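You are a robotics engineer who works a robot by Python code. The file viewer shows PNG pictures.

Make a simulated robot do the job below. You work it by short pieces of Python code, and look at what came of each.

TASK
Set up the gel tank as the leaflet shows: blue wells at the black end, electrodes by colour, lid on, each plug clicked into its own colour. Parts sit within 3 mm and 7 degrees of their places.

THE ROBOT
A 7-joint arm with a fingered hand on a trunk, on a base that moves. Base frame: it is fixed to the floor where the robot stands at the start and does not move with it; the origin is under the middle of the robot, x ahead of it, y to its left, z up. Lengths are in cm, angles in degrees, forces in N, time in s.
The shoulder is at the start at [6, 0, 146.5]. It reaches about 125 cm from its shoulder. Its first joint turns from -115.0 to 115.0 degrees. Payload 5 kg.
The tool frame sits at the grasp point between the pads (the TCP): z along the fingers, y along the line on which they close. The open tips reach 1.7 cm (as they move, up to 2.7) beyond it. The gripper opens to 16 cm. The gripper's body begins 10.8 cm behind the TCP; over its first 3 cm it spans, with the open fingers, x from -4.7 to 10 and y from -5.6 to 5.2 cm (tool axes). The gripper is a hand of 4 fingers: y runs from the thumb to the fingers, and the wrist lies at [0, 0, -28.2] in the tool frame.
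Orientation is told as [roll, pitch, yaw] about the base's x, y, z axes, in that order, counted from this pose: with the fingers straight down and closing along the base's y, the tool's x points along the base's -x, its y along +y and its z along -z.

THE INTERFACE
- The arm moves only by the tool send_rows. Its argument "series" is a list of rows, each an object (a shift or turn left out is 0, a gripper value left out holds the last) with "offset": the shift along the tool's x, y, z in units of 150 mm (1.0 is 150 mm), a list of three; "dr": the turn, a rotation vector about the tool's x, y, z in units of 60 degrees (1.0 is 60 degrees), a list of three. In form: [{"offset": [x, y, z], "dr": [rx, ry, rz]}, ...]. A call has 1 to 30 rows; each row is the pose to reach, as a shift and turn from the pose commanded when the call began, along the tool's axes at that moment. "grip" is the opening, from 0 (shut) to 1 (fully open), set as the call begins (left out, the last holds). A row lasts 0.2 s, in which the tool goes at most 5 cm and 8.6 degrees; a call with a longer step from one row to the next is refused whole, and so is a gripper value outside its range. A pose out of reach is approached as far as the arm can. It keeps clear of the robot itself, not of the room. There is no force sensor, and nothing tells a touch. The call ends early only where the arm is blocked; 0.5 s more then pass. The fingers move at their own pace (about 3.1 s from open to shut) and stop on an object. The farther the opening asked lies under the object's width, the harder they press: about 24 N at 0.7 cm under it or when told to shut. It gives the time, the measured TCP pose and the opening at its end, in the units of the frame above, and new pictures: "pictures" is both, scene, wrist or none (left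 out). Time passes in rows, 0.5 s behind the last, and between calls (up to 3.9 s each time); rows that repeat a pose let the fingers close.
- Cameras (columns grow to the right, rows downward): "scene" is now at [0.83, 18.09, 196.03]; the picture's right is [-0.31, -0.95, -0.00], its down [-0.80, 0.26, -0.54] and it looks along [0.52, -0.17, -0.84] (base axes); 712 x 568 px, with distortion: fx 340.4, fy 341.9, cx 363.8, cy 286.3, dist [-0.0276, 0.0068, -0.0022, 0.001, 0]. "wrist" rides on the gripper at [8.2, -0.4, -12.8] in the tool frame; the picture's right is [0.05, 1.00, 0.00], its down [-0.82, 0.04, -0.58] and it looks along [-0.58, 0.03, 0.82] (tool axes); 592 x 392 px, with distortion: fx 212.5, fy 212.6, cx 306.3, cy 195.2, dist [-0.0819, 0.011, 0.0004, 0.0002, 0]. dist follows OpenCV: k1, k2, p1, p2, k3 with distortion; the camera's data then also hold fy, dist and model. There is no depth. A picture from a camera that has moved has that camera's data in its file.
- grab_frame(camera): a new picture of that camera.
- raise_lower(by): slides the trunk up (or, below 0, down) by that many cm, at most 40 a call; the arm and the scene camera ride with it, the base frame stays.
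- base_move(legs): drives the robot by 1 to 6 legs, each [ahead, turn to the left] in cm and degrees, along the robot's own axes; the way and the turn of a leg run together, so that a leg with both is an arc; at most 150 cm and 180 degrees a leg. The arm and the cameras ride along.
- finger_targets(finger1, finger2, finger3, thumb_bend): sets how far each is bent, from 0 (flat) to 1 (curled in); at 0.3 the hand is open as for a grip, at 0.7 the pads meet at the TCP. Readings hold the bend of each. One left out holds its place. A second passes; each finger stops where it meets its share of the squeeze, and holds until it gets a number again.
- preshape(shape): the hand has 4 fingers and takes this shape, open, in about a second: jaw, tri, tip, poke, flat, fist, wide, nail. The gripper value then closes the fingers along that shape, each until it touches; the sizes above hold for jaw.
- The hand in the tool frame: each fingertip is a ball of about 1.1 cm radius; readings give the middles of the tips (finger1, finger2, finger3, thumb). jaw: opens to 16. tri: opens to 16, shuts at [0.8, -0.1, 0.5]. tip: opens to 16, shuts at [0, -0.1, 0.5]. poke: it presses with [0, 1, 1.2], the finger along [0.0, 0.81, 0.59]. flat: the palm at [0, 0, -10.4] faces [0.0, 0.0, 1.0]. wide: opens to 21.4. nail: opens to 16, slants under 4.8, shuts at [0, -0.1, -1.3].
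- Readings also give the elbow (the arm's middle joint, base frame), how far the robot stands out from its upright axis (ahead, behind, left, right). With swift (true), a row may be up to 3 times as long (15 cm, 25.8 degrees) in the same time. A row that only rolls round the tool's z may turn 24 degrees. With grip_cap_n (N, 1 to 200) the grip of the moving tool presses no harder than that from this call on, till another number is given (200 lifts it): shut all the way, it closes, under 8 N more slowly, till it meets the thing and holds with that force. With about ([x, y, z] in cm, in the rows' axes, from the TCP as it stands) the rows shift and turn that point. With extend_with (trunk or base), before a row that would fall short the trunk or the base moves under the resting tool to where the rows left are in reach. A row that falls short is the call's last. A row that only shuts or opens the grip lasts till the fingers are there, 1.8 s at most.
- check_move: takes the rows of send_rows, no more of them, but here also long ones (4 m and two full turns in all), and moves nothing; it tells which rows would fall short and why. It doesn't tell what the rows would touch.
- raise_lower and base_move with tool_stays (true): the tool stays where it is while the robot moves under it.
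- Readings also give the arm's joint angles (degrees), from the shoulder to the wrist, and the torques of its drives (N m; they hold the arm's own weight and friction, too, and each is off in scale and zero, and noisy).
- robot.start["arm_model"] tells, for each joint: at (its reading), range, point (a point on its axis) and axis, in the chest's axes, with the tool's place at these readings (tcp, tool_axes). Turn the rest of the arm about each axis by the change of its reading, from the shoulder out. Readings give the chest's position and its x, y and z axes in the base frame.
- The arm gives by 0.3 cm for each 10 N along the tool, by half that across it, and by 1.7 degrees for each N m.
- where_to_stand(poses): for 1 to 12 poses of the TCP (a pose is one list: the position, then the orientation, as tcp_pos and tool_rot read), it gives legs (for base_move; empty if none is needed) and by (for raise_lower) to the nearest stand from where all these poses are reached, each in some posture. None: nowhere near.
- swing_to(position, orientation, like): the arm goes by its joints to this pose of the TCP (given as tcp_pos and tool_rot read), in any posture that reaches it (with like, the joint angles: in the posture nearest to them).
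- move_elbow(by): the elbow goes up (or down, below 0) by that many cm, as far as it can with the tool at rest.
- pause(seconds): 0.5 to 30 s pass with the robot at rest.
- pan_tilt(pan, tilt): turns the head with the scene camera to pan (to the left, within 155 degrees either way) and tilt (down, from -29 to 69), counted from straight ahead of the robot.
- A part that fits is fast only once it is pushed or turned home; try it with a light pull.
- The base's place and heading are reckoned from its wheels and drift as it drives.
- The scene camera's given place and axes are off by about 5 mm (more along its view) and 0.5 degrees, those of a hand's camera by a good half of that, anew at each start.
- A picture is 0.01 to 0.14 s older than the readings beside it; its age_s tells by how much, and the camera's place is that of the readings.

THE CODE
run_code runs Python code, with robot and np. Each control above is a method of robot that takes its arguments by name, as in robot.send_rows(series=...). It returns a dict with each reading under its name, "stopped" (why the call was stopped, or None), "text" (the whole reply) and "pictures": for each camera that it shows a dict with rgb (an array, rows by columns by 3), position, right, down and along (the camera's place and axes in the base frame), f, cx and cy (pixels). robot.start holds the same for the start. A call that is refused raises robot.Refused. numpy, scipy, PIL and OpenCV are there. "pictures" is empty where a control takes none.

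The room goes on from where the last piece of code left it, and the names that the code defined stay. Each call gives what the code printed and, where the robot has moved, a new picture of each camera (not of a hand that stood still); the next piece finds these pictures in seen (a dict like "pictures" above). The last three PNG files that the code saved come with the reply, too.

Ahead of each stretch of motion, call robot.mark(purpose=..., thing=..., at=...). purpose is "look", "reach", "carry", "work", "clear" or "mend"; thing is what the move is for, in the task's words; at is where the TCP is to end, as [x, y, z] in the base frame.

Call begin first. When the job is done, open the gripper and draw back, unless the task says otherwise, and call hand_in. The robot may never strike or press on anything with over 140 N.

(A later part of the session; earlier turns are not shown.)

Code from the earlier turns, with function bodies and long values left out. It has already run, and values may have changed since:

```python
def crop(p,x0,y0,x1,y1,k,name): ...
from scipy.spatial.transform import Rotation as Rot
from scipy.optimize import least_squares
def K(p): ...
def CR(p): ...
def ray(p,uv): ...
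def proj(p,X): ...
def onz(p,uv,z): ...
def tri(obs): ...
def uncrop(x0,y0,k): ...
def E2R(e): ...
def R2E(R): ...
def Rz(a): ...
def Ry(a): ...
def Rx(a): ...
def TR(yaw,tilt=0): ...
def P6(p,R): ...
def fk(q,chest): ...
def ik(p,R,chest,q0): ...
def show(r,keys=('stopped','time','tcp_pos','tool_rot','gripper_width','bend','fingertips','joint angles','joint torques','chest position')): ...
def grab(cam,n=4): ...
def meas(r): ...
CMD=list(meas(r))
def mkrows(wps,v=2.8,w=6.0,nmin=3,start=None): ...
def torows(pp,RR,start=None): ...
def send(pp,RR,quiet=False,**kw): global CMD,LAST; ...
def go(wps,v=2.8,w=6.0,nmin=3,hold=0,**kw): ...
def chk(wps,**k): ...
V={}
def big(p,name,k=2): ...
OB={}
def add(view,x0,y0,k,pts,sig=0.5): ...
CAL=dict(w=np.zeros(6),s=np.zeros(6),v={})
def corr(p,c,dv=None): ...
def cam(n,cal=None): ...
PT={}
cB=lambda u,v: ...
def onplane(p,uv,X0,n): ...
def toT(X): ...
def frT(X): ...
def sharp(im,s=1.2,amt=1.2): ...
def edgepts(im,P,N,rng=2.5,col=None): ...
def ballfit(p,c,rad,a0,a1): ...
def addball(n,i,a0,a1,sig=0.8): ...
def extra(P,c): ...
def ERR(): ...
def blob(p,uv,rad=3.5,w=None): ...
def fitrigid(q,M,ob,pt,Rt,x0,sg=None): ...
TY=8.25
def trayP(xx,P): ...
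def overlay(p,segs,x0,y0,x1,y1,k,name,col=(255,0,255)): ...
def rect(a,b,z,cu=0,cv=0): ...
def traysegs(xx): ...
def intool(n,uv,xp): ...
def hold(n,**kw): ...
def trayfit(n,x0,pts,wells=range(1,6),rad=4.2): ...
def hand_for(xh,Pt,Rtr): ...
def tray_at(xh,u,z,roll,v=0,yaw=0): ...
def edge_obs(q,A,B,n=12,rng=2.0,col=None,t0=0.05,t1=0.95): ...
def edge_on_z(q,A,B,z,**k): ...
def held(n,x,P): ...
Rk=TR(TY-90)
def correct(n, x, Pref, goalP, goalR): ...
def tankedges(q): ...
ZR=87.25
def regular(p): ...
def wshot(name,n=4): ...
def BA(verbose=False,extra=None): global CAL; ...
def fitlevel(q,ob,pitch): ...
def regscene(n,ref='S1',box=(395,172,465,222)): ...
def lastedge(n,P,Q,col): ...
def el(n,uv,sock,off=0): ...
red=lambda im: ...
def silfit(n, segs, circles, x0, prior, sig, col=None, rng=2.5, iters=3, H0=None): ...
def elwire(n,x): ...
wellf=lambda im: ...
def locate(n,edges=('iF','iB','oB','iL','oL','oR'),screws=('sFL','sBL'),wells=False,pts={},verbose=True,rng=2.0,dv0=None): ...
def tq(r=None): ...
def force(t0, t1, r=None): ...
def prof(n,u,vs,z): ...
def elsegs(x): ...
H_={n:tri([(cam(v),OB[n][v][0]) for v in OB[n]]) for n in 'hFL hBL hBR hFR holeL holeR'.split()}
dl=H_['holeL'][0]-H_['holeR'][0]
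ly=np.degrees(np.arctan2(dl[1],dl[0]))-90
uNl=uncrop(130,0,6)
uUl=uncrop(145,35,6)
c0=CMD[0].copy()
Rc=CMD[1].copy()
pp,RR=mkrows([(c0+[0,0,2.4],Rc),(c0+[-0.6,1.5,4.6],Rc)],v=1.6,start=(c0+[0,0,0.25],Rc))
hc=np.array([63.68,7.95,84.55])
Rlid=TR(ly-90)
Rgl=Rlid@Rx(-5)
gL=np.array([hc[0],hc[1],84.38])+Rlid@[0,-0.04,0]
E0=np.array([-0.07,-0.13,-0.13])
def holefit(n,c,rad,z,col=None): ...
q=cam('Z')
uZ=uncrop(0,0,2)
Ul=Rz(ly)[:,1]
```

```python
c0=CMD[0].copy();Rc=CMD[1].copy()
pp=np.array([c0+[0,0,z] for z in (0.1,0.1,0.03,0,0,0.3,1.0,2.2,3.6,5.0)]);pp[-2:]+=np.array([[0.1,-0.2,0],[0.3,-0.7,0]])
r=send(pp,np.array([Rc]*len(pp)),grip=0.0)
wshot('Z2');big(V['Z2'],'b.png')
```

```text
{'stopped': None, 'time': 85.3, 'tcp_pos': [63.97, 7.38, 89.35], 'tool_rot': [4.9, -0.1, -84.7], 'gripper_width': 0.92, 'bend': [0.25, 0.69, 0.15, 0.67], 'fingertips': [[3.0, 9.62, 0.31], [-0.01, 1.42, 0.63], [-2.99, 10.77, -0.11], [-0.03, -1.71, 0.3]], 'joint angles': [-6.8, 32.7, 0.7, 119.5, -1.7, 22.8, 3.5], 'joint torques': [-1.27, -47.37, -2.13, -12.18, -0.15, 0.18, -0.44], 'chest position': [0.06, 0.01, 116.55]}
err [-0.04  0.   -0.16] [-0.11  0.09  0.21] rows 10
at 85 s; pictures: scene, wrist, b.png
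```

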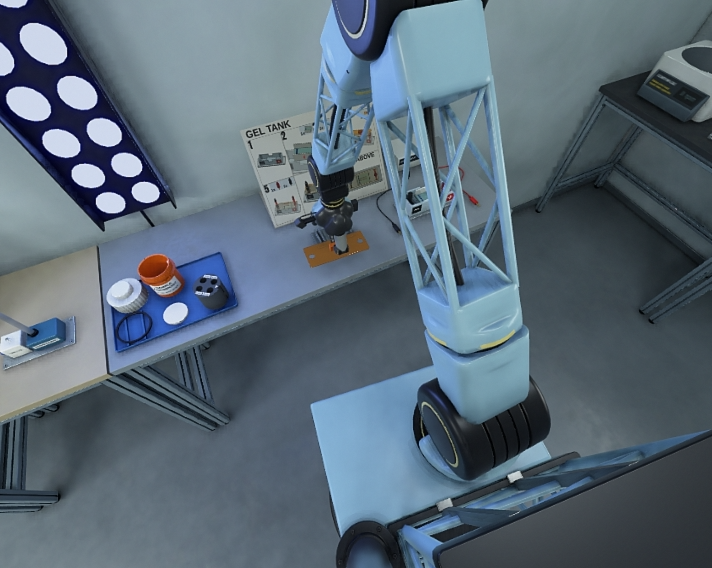

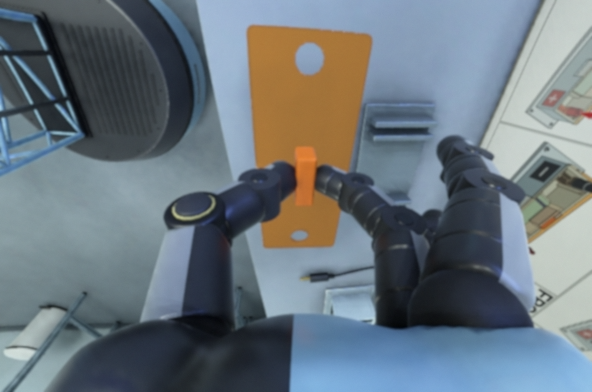

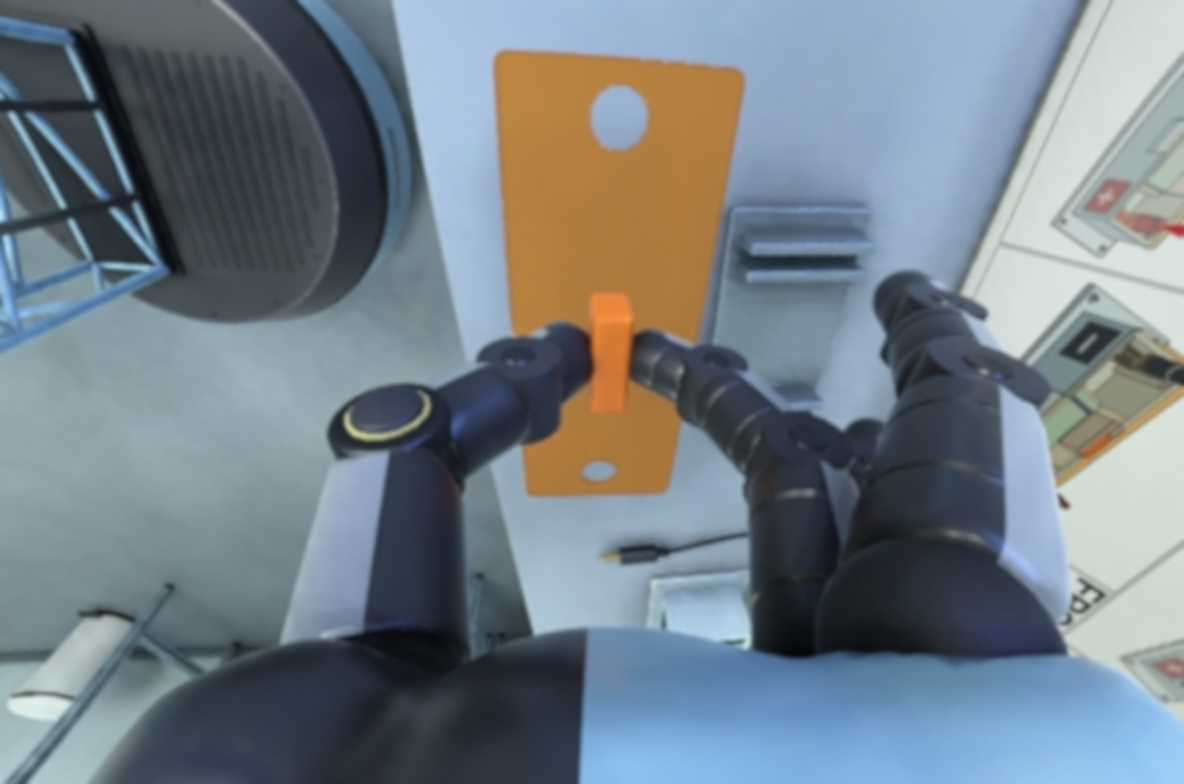

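```python
def lidsegs(x):
    L,Wd=x[6],x[7]
    return [[[L,-3,0],[L,3,0]],[[-L,-3,0],[-L,3,0]],[[8.5,-Wd,0],[1.8,-Wd,0]],[[8.5,Wd,0],[1.8,Wd,0]],[[-5,-Wd,0],[-8.5,-Wd,0]],[[-5,Wd,0],[-8.5,Wd,0]]]
def lidfit(n,x0,sig,segs=lidsegs,holes=(0,1),rng=3):
    p=V[n];q=corr(p,CAL['w']);pt,Rt=p['tcp'];x=np.array(x0,float);prior=x.copy()
    def W(x,P): return pt+(Rot.from_rotvec(np.radians(x[3:6])).apply(np.array(P,float))+x[:3])@Rt.T
    arcs=[(7.59,0.0,100+160,460-20),(7.59,0.3,110,250),(-7.59,0.0,-60,60),(-7.59,0.4,120,240)]
    arcs=[a_ for i,a_ in enumerate(arcs) if i//2 in holes]
    for it in range(3):
        eo=[edge_obs(q,*W(x,sg),n=10,rng=rng,t0=0,t1=1) for sg in segs(x)];co=[]
        for cx,cz,a0,a1 in arcs:
            an=np.radians(np.linspace(a0,a1,10));uv=proj(q,W(x,np.c_[cx+x[8]*np.cos(an),x[8]*np.sin(an),cz+0*an]));N=uv-proj(q,W(x,[cx,0,cz]))[0];N/=np.linalg.norm(N,axis=1)[:,None]
            E,st=edgepts(p['rgb'],uv,N,rng);co.append(E[st>4])
        def f(x):
            o=[(x-prior)/sig]
            for sg,E in zip(segs(x),eo):
                if len(E)<3: continue
                A,B=W(x,sg);nn=np.cross(A-q['position'],B-q['position']);nn/=np.linalg.norm(nn);o.append(np.array([ray(q,e_)@nn for e_ in E])*213/(0.15*np.sqrt(len(E))))
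            Rb=Rt@Rot.from_rotvec(np.radians(x[3:6])).as_matrix()
            for (cx,cz,a0,a1),E in zip(arcs,co):
                if len(E)<3: continue
                c=W(x,[cx,0,cz]);o.append(np.array([np.linalg.norm(onplane(q,e_,c,Rb[:,2])-c)-x[8] for e_ in E])*(14 if cx>0 else 8)/(0.2*np.sqrt(len(E))))
            return np.concatenate(o)
        rr=least_squares(f,x,loss='soft_l1');x=rr.x;rng=2
    sd=np.sqrt(np.diag(np.linalg.inv(rr.jac.T@rr.jac)));print(n,'fit',x,'sd',sd,'cost',round(rr.cost,2),[len(E) for E in eo+co]);return x
pt,Rt=V['Z']['tcp']
x0=np.r_[Rt.T@(np.array([63.76,7.95,82.65])-pt),np.degrees(Rot.from_matrix(Rt.T@Rlid).as_rotvec()),9.15,3.65,0.9]
xz=lidfit('Z',x0,np.array([.3,.3,.05,.15,.15,1,.2,.2,.1]))
xl=lidfit('Z2',xz+np.array([0,-0.2,-0.15,0,0,0,0,0,0]),np.array([.3,.3,.3,3,3,3,.01,.01,.01]))
# posts
locate('Y',('iL','oBn'),wells=False);locate('T',('iF2','oB2'),(),True)
def postfit(n,c,z,a0,a1,rad=0.78):
    q=cam(n);c=np.array([c[0],c[1],z],float)
    for it in range(3):
        an=np.radians(np.linspace(a0,a1,24));P=c+rad*np.c_[np.cos(an),np.sin(an),0*an];uv=proj(q,P);N=uv-proj(q,c)[0];N/=np.linalg.norm(N,axis=1)[:,None]
        E,st=edgepts(V[n]['rgb'],uv,N,3 if it==0 else 2);X=np.array([onz(q,e_,z) for e_ in E[st>5]])
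        rr=least_squares(lambda x:np.r_[np.linalg.norm(X[:,:2]-x[:2],axis=1)-x[2],(x[2]-0.78)*1.0],[c[0],c[1],rad],loss='soft_l1',f_scale=.05);c[:2]=rr.x[:2];rad=rr.x[2]
    return toT(c),rad
print('black Y',postfit('Y',frT([0,7.58,0]),89.42,-180+8,8));print('red T',postfit('T',frT([0,-7.65,0]),89.42,-180+8,8));print('red Y',postfit('Y',frT([0,-7.65,0]),89.42,-180+8,8))
```

```text
Z fit [-0.06 -0.01  1.99  4.65  0.18  0.32  9.18  3.68  0.88] sd [0.01 0.01 0.03 0.15 0.14 0.06 0.02 0.01 0.01] cost 5.23 [10, 10, 10, 10, 10, 10, 10, 10, 10, 10]
Z2 fit [-0.03 -0.22  1.91  4.93  0.16  0.25  9.18  3.68  0.89] sd [0.01 0.01 0.03 0.53 0.2  0.06 0.01 0.01 0.01] cost 4.62 [10, 10, 10, 10, 10, 10, 10, 10, 10, 10]
Y dv [ 0.01  0.04  0.01 -0.    0.01  0.02] cost 0.94 {'iL': 12, 'oBn': 9} ['sFL', 'sBL']
T dv [-0.02 -0.2  -0.02 -0.01 -0.02 -0.09] cost 3.42 {'iF2': 12, 'oB2': 12} ['v0', 'v1', 'v2', 'v3', 'v4', 'v5']
black Y (array([-0.07,  7.19, 89.42]), np.float64(0.6897554564229039))
red T (array([ 0.02, -7.67, 89.42]), np.float64(0.753721163410341))
red Y (array([ 0.05, -7.76, 89.42]), np.float64(0.7273124440710964))
at 85 s; pictures: none, as the robot has not moved
```

```python
def circ(c,rad): return [np.array(c)+rad*np.array([np.cos(a),np.sin(a),0]) for a in np.linspace(0,6.284,24)]
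qY=cam('Y');qY=dict(qY);qY['rgb']=np.clip((V['Y']['rgb']/255.)**0.6*255,0,255).astype(np.uint8)
overlay(qY,[circ(frT([0,7.58,89.42]),.8),circ(frT([0,7.58,89.42]),.35),circ(frT([0,-7.67,89.42]),.8),frT(rect(2.9,0.3,87.07,0,7.58))],270,145,345,195,14,'a.png',(0,255,0))
overlay(qY,[circ(frT([0,7.58,89.42]),.8),circ(frT([0,-7.67,89.42]),.8),frT(rect(2.9,0.3,87.07,0,-7.62)),frT(rect(3.5,8.97,ZR))],270,235,345,285,14,'b.png',(0,255,0))
```

```text
at 85 s; pictures: a.png, b.png
```

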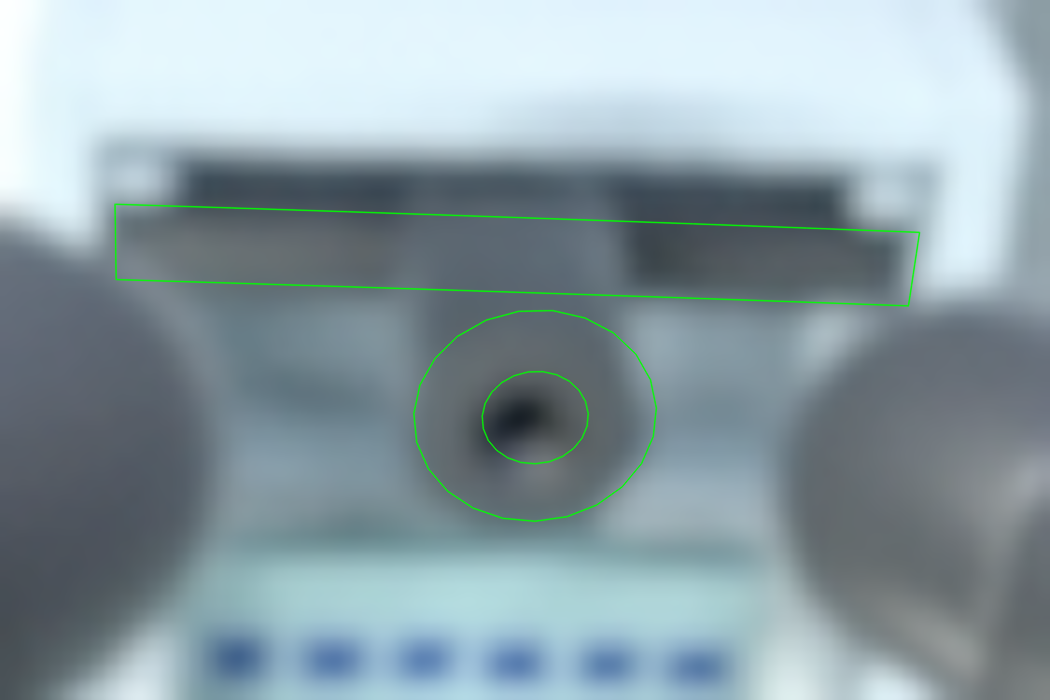

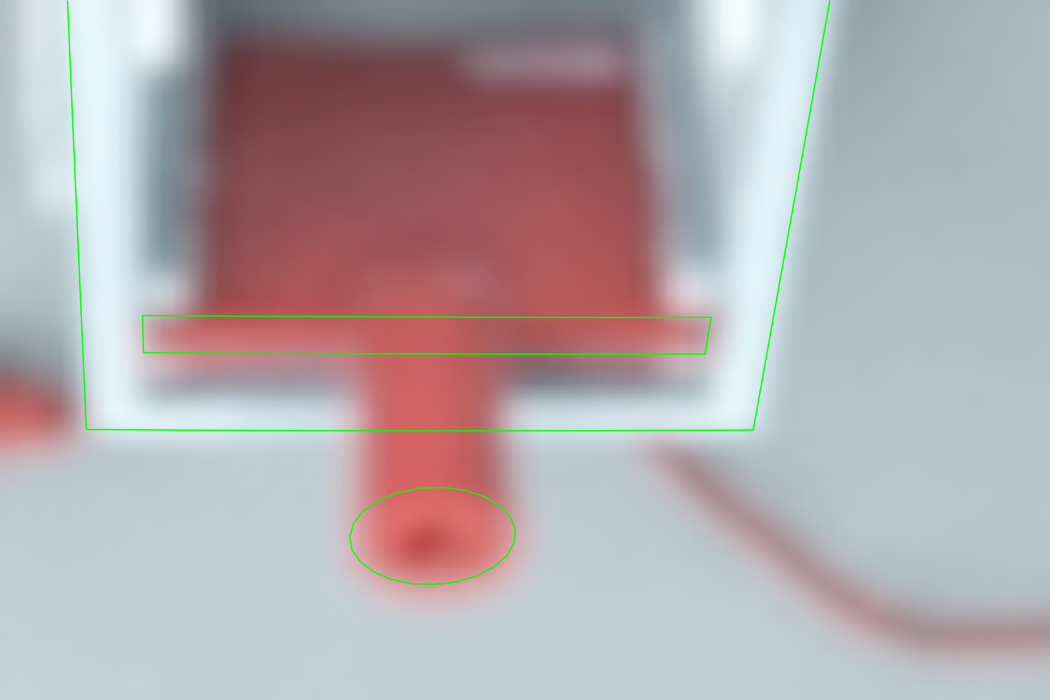

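```python
robot.mark(purpose='carry',thing='lid',at=[float(v) for v in frT([0,0,89.5])])
Rgoal=Rz(0.33)@Rk
ph,Rh=hand_for(xl[:6],frT([-0.015,-0.08,90.3]),Rgoal);hov=ph-E0;print(ph)
r=go([(CMD[0]+[2.5,-6,4.0],CMD[1]),(hov+[-1.2,4,2.2],Rh),(hov+[0,0.3,1.2],Rh),(hov,Rh)],v=2.6)
wshot('L1');big(V['L1'],'b.png');crop(sharp(np.clip((V['L1']['rgb']/255.)**0.7*255,0,255).astype(np.uint8),1.2,.5),240,5,380,105,8,'a.png');crop(V['L1'],255,210,345,270,12,'c.png')
```

```text
[ 77.88 -28.73  92.22]
{'stopped': None, 'time': 89.7, 'tcp_pos': [77.95, -28.68, 92.21], 'tool_rot': [4.9, -0.3, -81.4], 'gripper_width': 0.91, 'bend': [0.27, 0.69, 0.15, 0.67], 'fingertips': [[3.02, 9.37, 0.43], [-0.01, 1.42, 0.63], [-2.99, 10.77, -0.11], [-0.03, -1.71, 0.3]], 'joint angles': [25.7, 45.4, 4.6, 87.6, -1.4, 42.7, -30.2], 'joint torques': [-0.64, -59.86, -0.73, -17.13, -0.18, 0.26, -0.33], 'chest position': [0.02, -0.01, 116.56]}
err [-0.   -0.08 -0.14] [-0.13  0.01 -0.22] rows 20
at 90 s; pictures: scene, wrist, b.png, a.png, c.png
```

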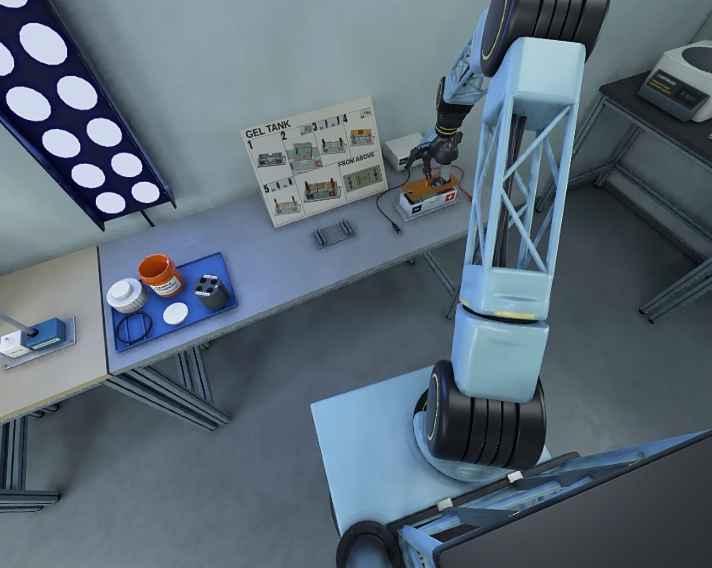

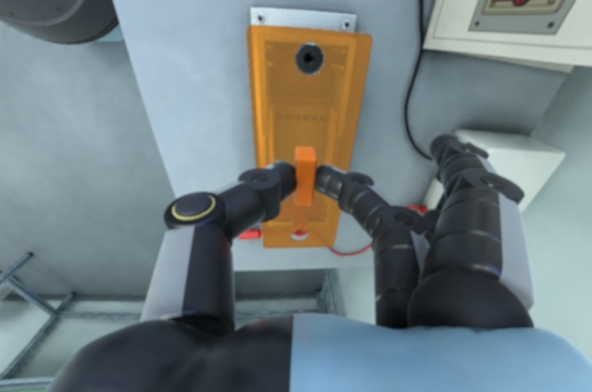

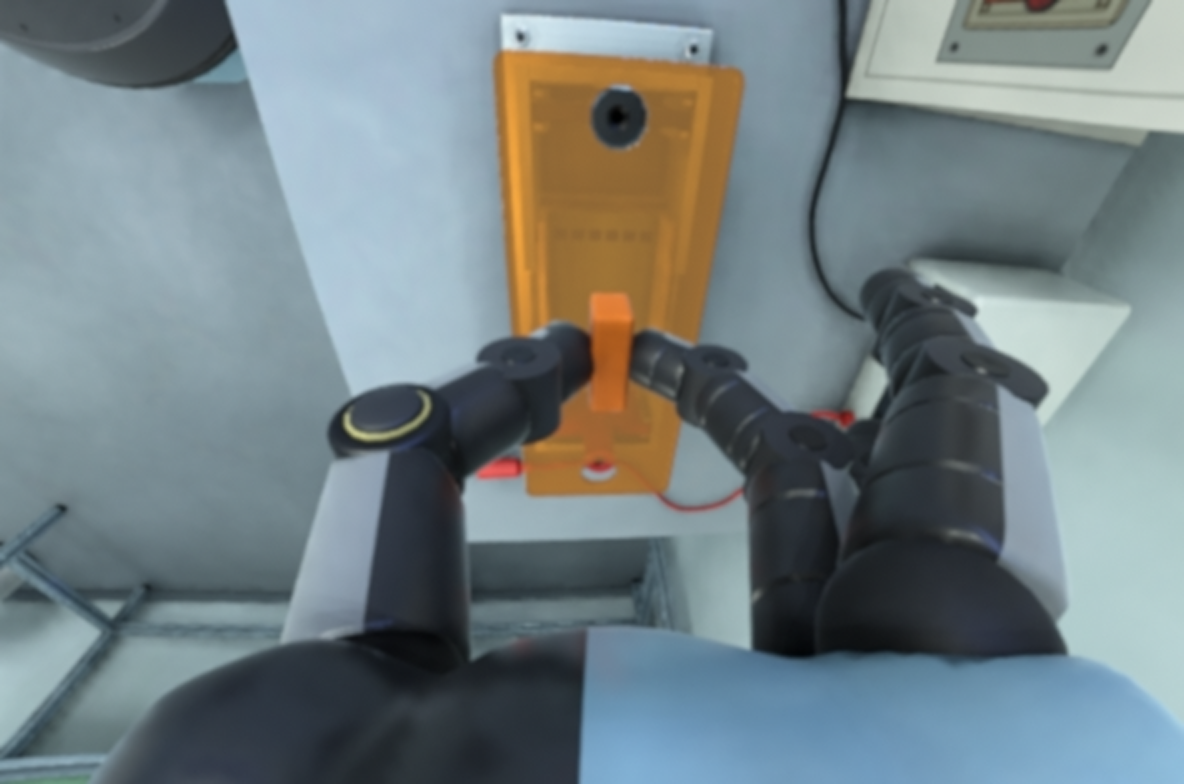

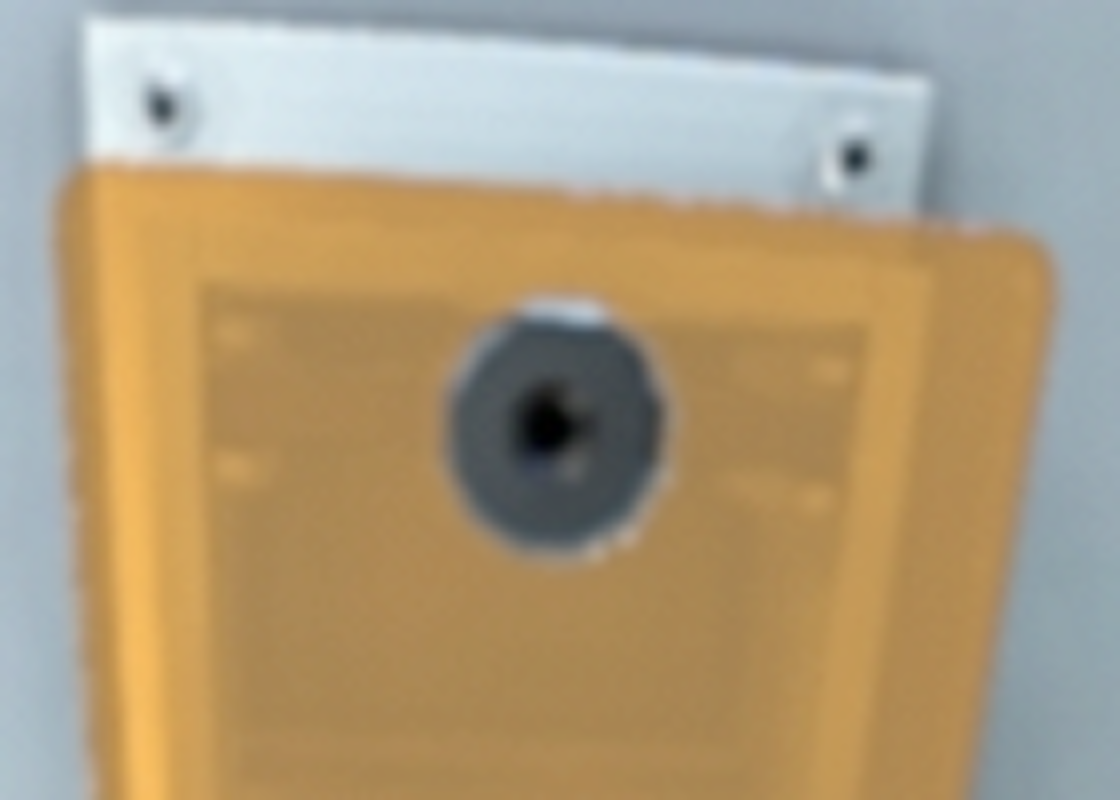

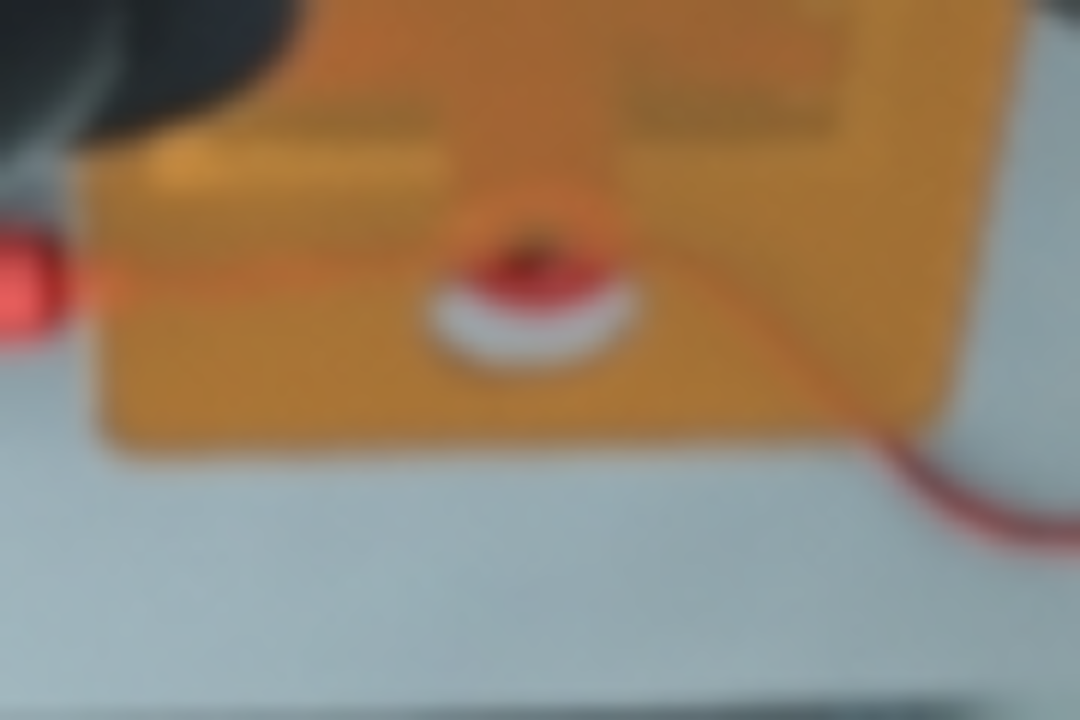

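```python
locate('L1',())
q=cam('L1');ua=uncrop(240,5,8);ub=uncrop(255,210,12)
xl2=lidfit('L1',xl,np.array([.1,.1,.1,1,1,1,.01,.01,.01]),holes=())
for nm,P in (('near',[7.59,0,0.4]),('far',[-7.59,0,0.4])): print(nm,toT(held('L1',xl2[:6],P)))
print('black',toT(onz(q,ua(553,430),89.42)),'red',toT(onz(q,ub(538,252),89.42)))
hn=held('L1',xl2[:6],[7.59,0,0.4]);hf=held('L1',xl2[:6],[-7.59,0,0.4])
qq=dict(q);qq['rgb']=sharp(np.clip((V['L1']['rgb']/255.)**0.7*255,0,255).astype(np.uint8),1.2,.5)
overlay(qq,[circ([hn[0],hn[1],89.42],.8),circ([hn[0],hn[1],89.42],.35)],285,35,335,85,16,'a.png',(0,255,0))
overlay(qq,[circ([hf[0],hf[1],89.42],.8),circ([hf[0],hf[1],89.42],.35)],280,215,320,250,20,'b.png',(0,255,0))
```

```text
L1 dv [-0.02  0.   -0.   -0.    0.    0.01] cost 0.05 {} ['sFL', 'sBL']
L1 fit [-0.03 -0.21  1.92  4.99  0.19  0.28  9.18  3.68  0.89] sd [0.02 0.01 0.03 0.54 0.21 0.07 0.01 0.01 0.01] cost 11.32 [10, 10, 10, 10, 10, 10]
near [-0.08  7.54 89.95]
far [-0.05 -7.64 89.97]
black [-0.05  7.55 89.42] red [ 0.02 -7.76 89.42]
at 90 s; pictures: a.png, b.png
```

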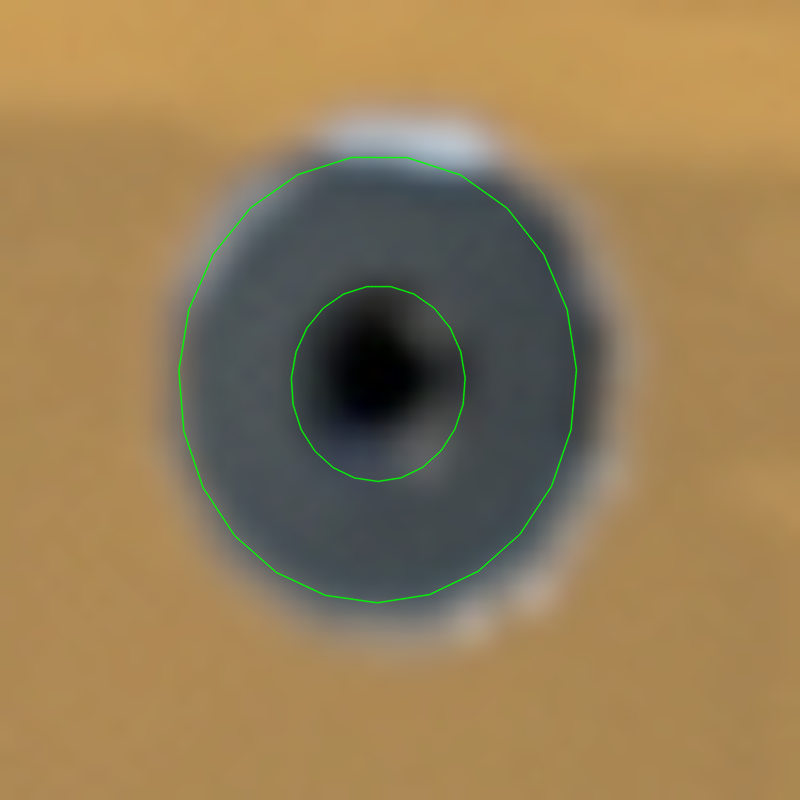

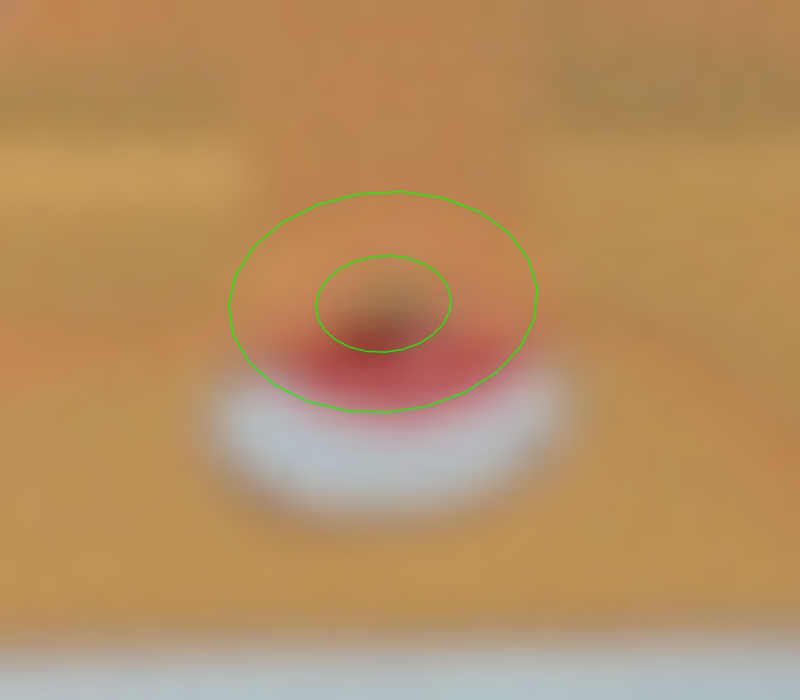

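```python
t0=tq();e0=ERR();c0=CMD[0]+Rz(TY)@np.array([0.04,-0.03,0]);Rn=Rz(0.2)@CMD[1]
r=go([(c0+[0,0,-0.3],Rn),(c0+[0,0,-1.15],Rn)],v=0.35);F=force(t0,tq());print('F',F)
if F[2]<5 and ERR()[2]-e0[2]<0.25:
    r=go([(c0+[0,0,-2.95],Rn)],v=0.45);F=force(t0,tq());print('F',F)
wshot('L2');big(V['L2'],'b.png');locate('L2',())
xl3=lidfit('L2',xl2,np.array([.1,.1,.2,2,2,1,.01,.01,.01]),holes=())
for P in ([9,-3.5,.4],[9,3.5,.4],[-9,-3.5,.4],[-9,3.5,.4]): print(toT(held('L2',xl3[:6],P)))
```

```text
{'stopped': None, 'time': 90.9, 'tcp_pos': [77.83, -28.66, 91.09], 'tool_rot': [4.9, -0.3, -81.0], 'gripper_width': 0.94, 'bend': [0.27, 0.69, 0.15, 0.67], 'fingertips': [[3.02, 9.37, 0.43], [-0.01, 1.42, 0.63], [-2.99, 10.77, -0.11], [-0.03, -1.71, 0.3]], 'joint angles': [25.7, 46.3, 4.6, 87.6, -1.6, 41.8, -30.6], 'joint torques': [-0.49, -60.74, -0.46, -16.98, -0.08, 0.1, -0.3], 'chest position': [0.03, -0.02, 116.55]}
err [-0.17 -0.03 -0.11] [-0.13  0.01 -0.02] rows 5
F [-0.43 -0.06 -0.68]
{'stopped': None, 'time': 92.2, 'tcp_pos': [77.92, -28.75, 89.73], 'tool_rot': [5.0, -0.3, -81.0], 'gripper_width': 0.99, 'bend': [0.27, 0.69, 0.15, 0.67], 'fingertips': [[3.02, 9.37, 0.43], [-0.01, 1.42, 0.63], [-2.99, 10.77, -0.11], [-0.03, -1.71, 0.3]], 'joint angles': [25.7, 47.5, 4.6, 87.5, -1.6, 40.6, -30.6], 'joint torques': [-0.91, -53.34, -0.8, -15.02, -0.07, -0.38, -0.33], 'chest position': [-0.03, 0.01, 116.57]}
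err [-0.08 -0.12  0.33] [-0.12 -0.09 -0.02] rows 6
F [-2.98  0.58  9.56]
L2 dv [-0.02 -0.02 -0.02 -0.01 -0.    0.02] cost 0.22 {} ['sFL', 'sBL']
L2 fit [-0.03 -0.18  1.86  5.21  0.57  0.26  9.18  3.67  0.89] sd [0.02 0.01 0.03 0.64 0.22 0.07 0.01 0.01 0.01] cost 11.67 [10, 10, 10, 10, 9, 10]
[-3.57  8.84 87.43]
[ 3.43  8.91 87.41]
[-3.38 -9.16 87.35]
[ 3.62 -9.09 87.33]
at 92 s; pictures: scene, wrist, b.png
```

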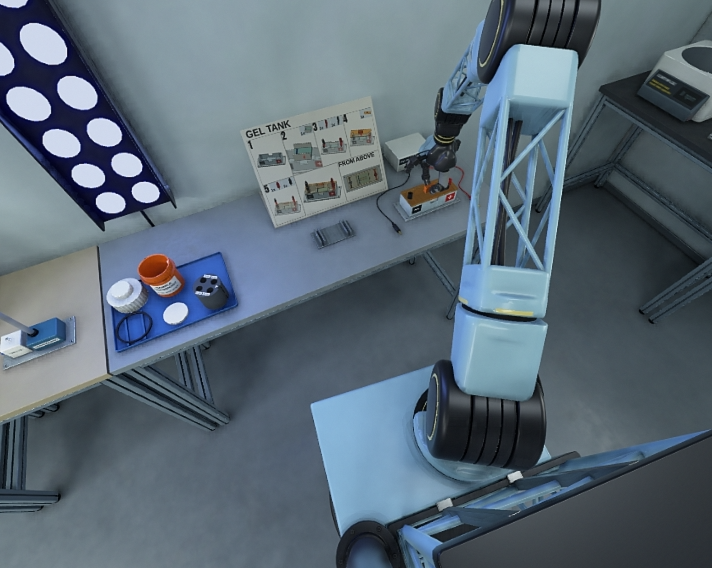

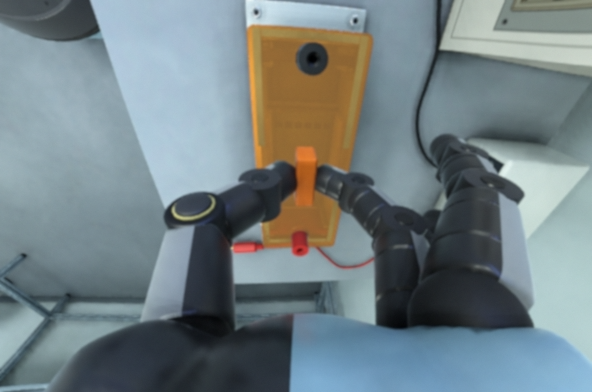

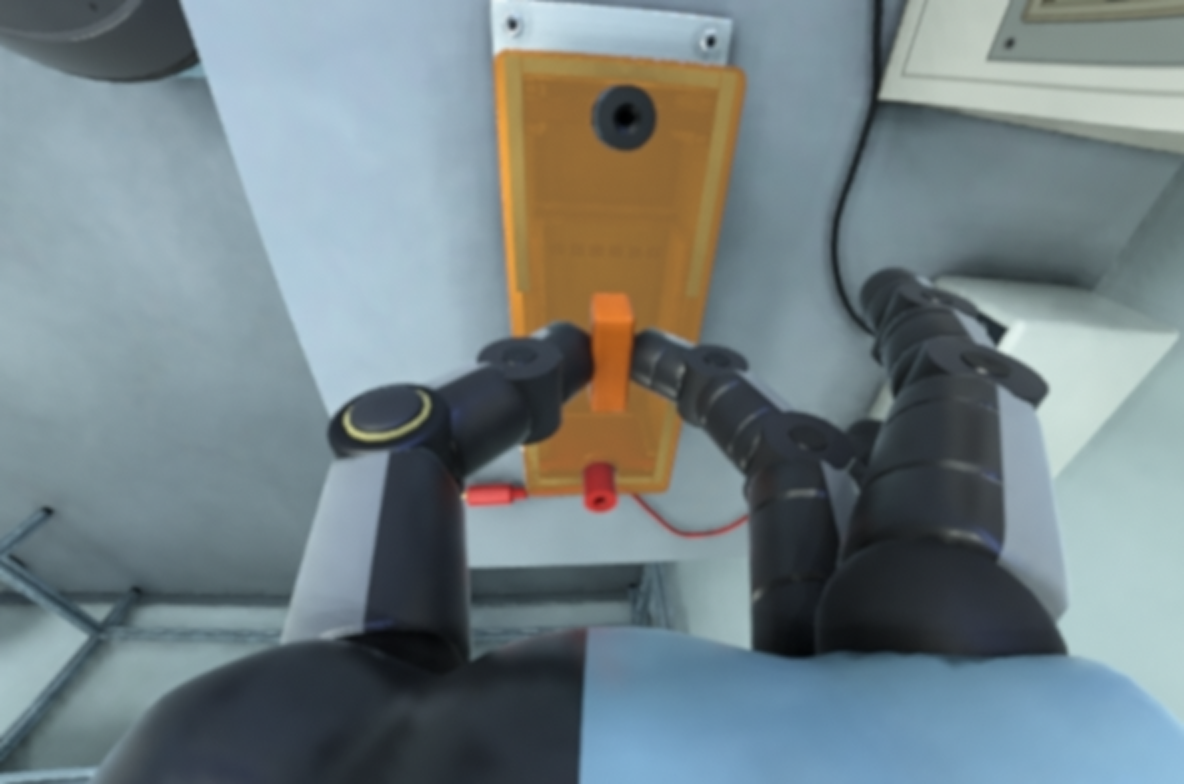

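```python
robot.mark(purpose='work',thing='lid',at=[77.9,-28.7,89.7])
r=go([(CMD[0]+[0,0,-0.25],CMD[1])],nmin=2,v=0.4);print('F',force(t0,tq()))
robot.mark(purpose='clear',thing='lid',at=[77.3,-30,95])
c0=CMD[0].copy();Rc=CMD[1].copy()
pp,RR=mkrows([(c0+[0,0,3.0],Rc),(c0+[-0.8,-1.5,6.0],TR(-92))],v=1.8,start=(c0+[0,0,0.75],Rc))
r=send(np.vstack([[c0+[0,0,0.7]]+[c0+[0,0,0.75]]*2,pp]),np.concatenate([[Rc]*3,RR]),grip=3.2/16)
wshot('L3');big(V['L3'],'a.png')
crop(sharp(V['X']['rgb'],1.2,.4),180,25,290,75,10,'b.png');crop(sharp(V['M']['rgb'],1.2,.4),240,215,310,255,14,'c.png')
```

```text
{'stopped': None, 'time': 92.8, 'tcp_pos': [77.9, -28.76, 89.7], 'tool_rot': [5.0, -0.3, -81.0], 'gripper_width': 1.0, 'bend': [0.27, 0.69, 0.15, 0.67], 'fingertips': [[3.02, 9.37, 0.43], [-0.01, 1.42, 0.63], [-2.99, 10.77, -0.11], [-0.02, -1.59, 0.33]], 'joint angles': [25.7, 47.6, 4.6, 87.5, -1.7, 40.6, -30.6], 'joint torques': [-1.64, -48.45, -2.34, -10.9, -0.23, -0.29, -0.19], 'chest position': [-0.06, 0.1, 116.56]}
err [-0.1  -0.13  0.55] [-0.12 -0.09 -0.02] rows 2
F [-2.75  0.9  16.73]
{'stopped': None, 'time': 94.9, 'tcp_pos': [77.18, -30.13, 95.12], 'tool_rot': [0.0, 0.0, -91.7], 'gripper_width': 3.25, 'bend': [0.01, 0.62, 0.01, 0.62], 'fingertips': [[2.97, 12.42, -1.41], [0.06, 2.75, 0.62], [-3.01, 12.42, -1.43], [0.0, -2.87, 0.39]], 'joint angles': [23.3, 45.3, 0.5, 83.2, -0.4, 51.4, -20.9], 'joint torques': [-1.33, -59.29, -1.03, -17.12, -0.19, 0.35, -0.37], 'chest position': [-0.05, 0.01, 116.57]}
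err [-0.02 -0.   -0.03] [-0.  -0.   0.3] rows 8
at 95 s; pictures: scene, wrist, a.png, b.png, c.png
```

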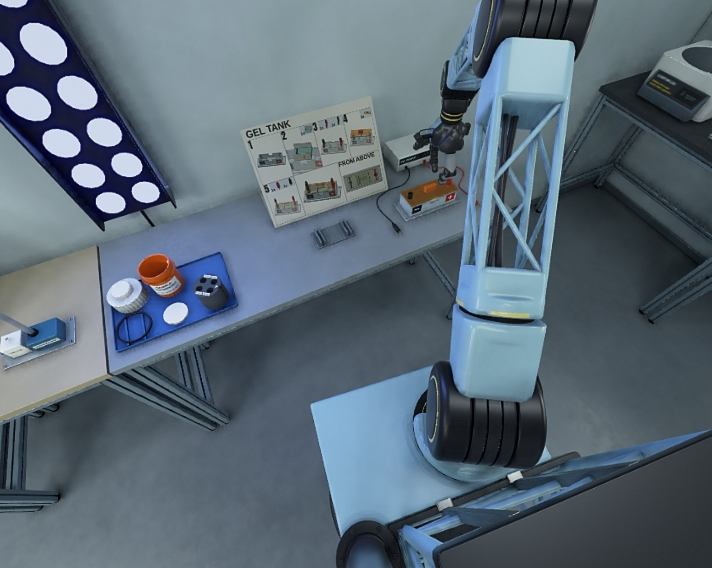

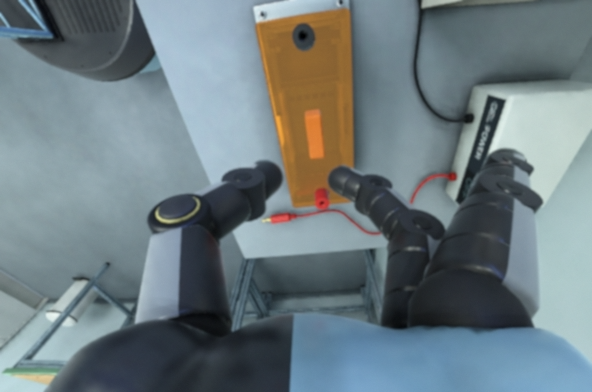

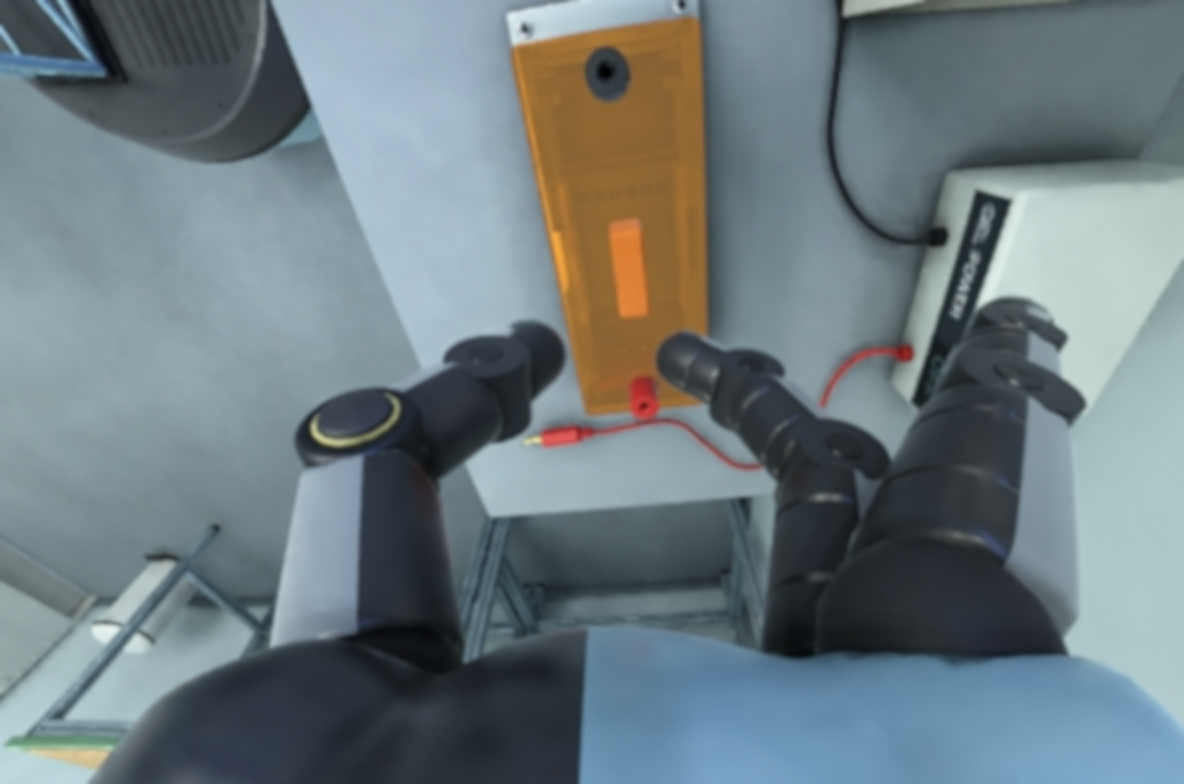

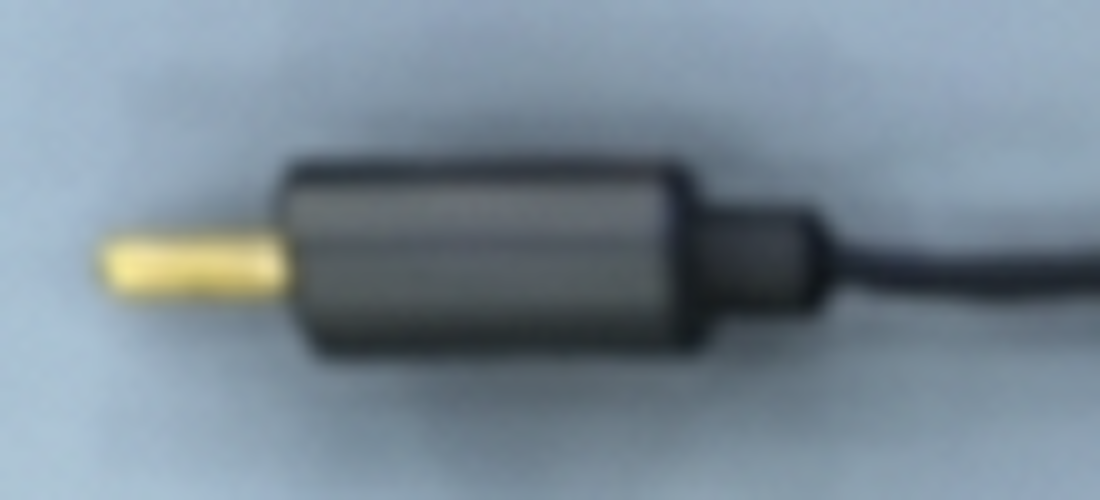

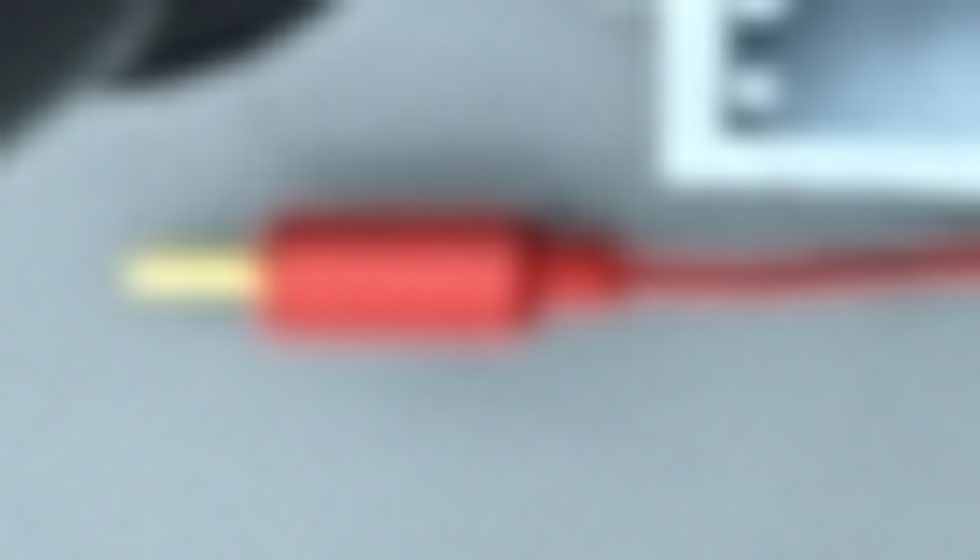

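```python
locate('X',('iL',));locate('L3',())
ux=uncrop(180,25,10);um=uncrop(240,215,14)
for z in (82.9,):
    print('black',{k:toT(onz(cam('X'),ux(*v),z))[:2] for k,v in dict(tip=(100,266),pinT=(200,233),pinB=(200,298),front=(292,266),fT=(300,160),fB=(330,355),rT=(690,160),rB=(700,352),rear=(712,262),relT=(770,207),relB=(770,315),relEnd=(835,264)).items()})
    print('red',{k:toT(onz(cam('M'),um(*v),z))[:2] for k,v in dict(tip=(122,276),front=(265,276),fT=(290,214),fB=(290,337),rT=(510,216),rB=(510,340),rear=(535,277),relEnd=(628,275)).items()})
print(tri([(cam('X'),ux(100,266)),(cam('A'),OB['btip']['A'][0]),(cam('B'),OB['btip']['B'][0]),(cam('C'),OB['btip']['C'][0])]),PT['rtip'])
crop(sharp(V['W']['rgb'],1.2,.4),200,25,290,70,12,'a.png');crop(sharp(V['G']['rgb'],1.2,.4),275,200,335,245,16,'b.png');crop(sharp(V['L']['rgb'],1.2,.4),235,245,305,285,14,'c.png')
print('cable red',[toT(onz(cam('A'),(x_/2,y_/2),82.4))[:2] for x_,y_ in [(422,338),(445,375),(459,402),(445,430),(433,455),(450,478),(480,488),(530,487),(560,497),(570,516)]])
print('cable blk',[toT(onz(cam('A'),(x_/2,y_/2),82.4))[:2] for x_,y_ in [(820,250),(820,290),(826,340),(815,385),(780,413),(730,428),(680,440),(648,465),(641,495)]])
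print('psu',toT(PT['psuR']),toT(PT['psuB']),'leaflet',toT(PT['lfR']),toT(PT['lfL']),'table corner',toT(PT['tabR']))
```

```text
X dv [-0.14 -0.05  0.03  0.01  0.01  0.02] cost 1.53 {'iL': 12} ['sFL', 'sBL']
L3 dv [ 0.02 -0.05 -0.   -0.01 -0.   -0.  ] cost 0.09 {} ['sFL']
black {'tip': array([-9.14, 15.29]), 'pinT': array([-8.33, 15.52]), 'pinB': array([-8.41, 15.08]), 'front': array([-7.66, 15.31]), 'fT': array([-7.49, 16.01]), 'fB': array([-7.46, 14.7 ]), 'rT': array([-4.58, 16.09]), 'rB': array([-4.58, 14.8 ]), 'rear': array([-4.45, 15.42]), 'relT': array([-3.99, 15.8 ]), 'relB': array([-4.03, 15.08]), 'relEnd': array([-3.52, 15.44])}
red {'tip': array([ -9.81, -15.1 ]), 'front': array([ -8.19, -14.99]), 'fT': array([ -7.84, -14.  ]), 'fB': array([ -7.98, -15.95]), 'rT': array([ -5.42, -13.87]), 'rB': array([ -5.48, -15.82]), 'rear': array([ -5.17, -14.8 ]), 'relEnd': array([ -4.14, -14.7 ])}
(array([ 66.67, -14.85,  82.88]), [array([ 1. , -0.3]), array([-0.2, -0.4]), array([ 0.1, -0.2]), array([-0. ,  0.4])]) [ 70.4  -44.98  82.95]
cable red [array([ -4.13, -14.94]), array([ -0.45, -14.8 ]), array([  2.44, -14.93]), array([  5.05, -17.72]), array([  7.64, -20.43]), array([ 10.97, -20.33]), array([ 13.07, -17.96]), array([ 14.18, -12.84]), array([ 16.38, -10.36]), array([ 19.58, -10.32])]
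cable blk [array([-3.31, 15.67]), array([-0.23, 15.66]), array([ 4.24, 16.17]), array([ 8.52, 15.32]), array([10.84, 12.25]), array([11.43,  7.7 ]), array([11.69,  3.03]), array([14.11, -0.52]), array([18.19, -2.13])]
psu [17.99 -9.75 83.63] [18.22 -1.96 83.41] leaflet [11.44  9.1  82.58] [11.57 51.13 82.44] table corner [-15.65 -24.67  82.3 ]
at 95 s; pictures: a.png, b.png, c.png
```

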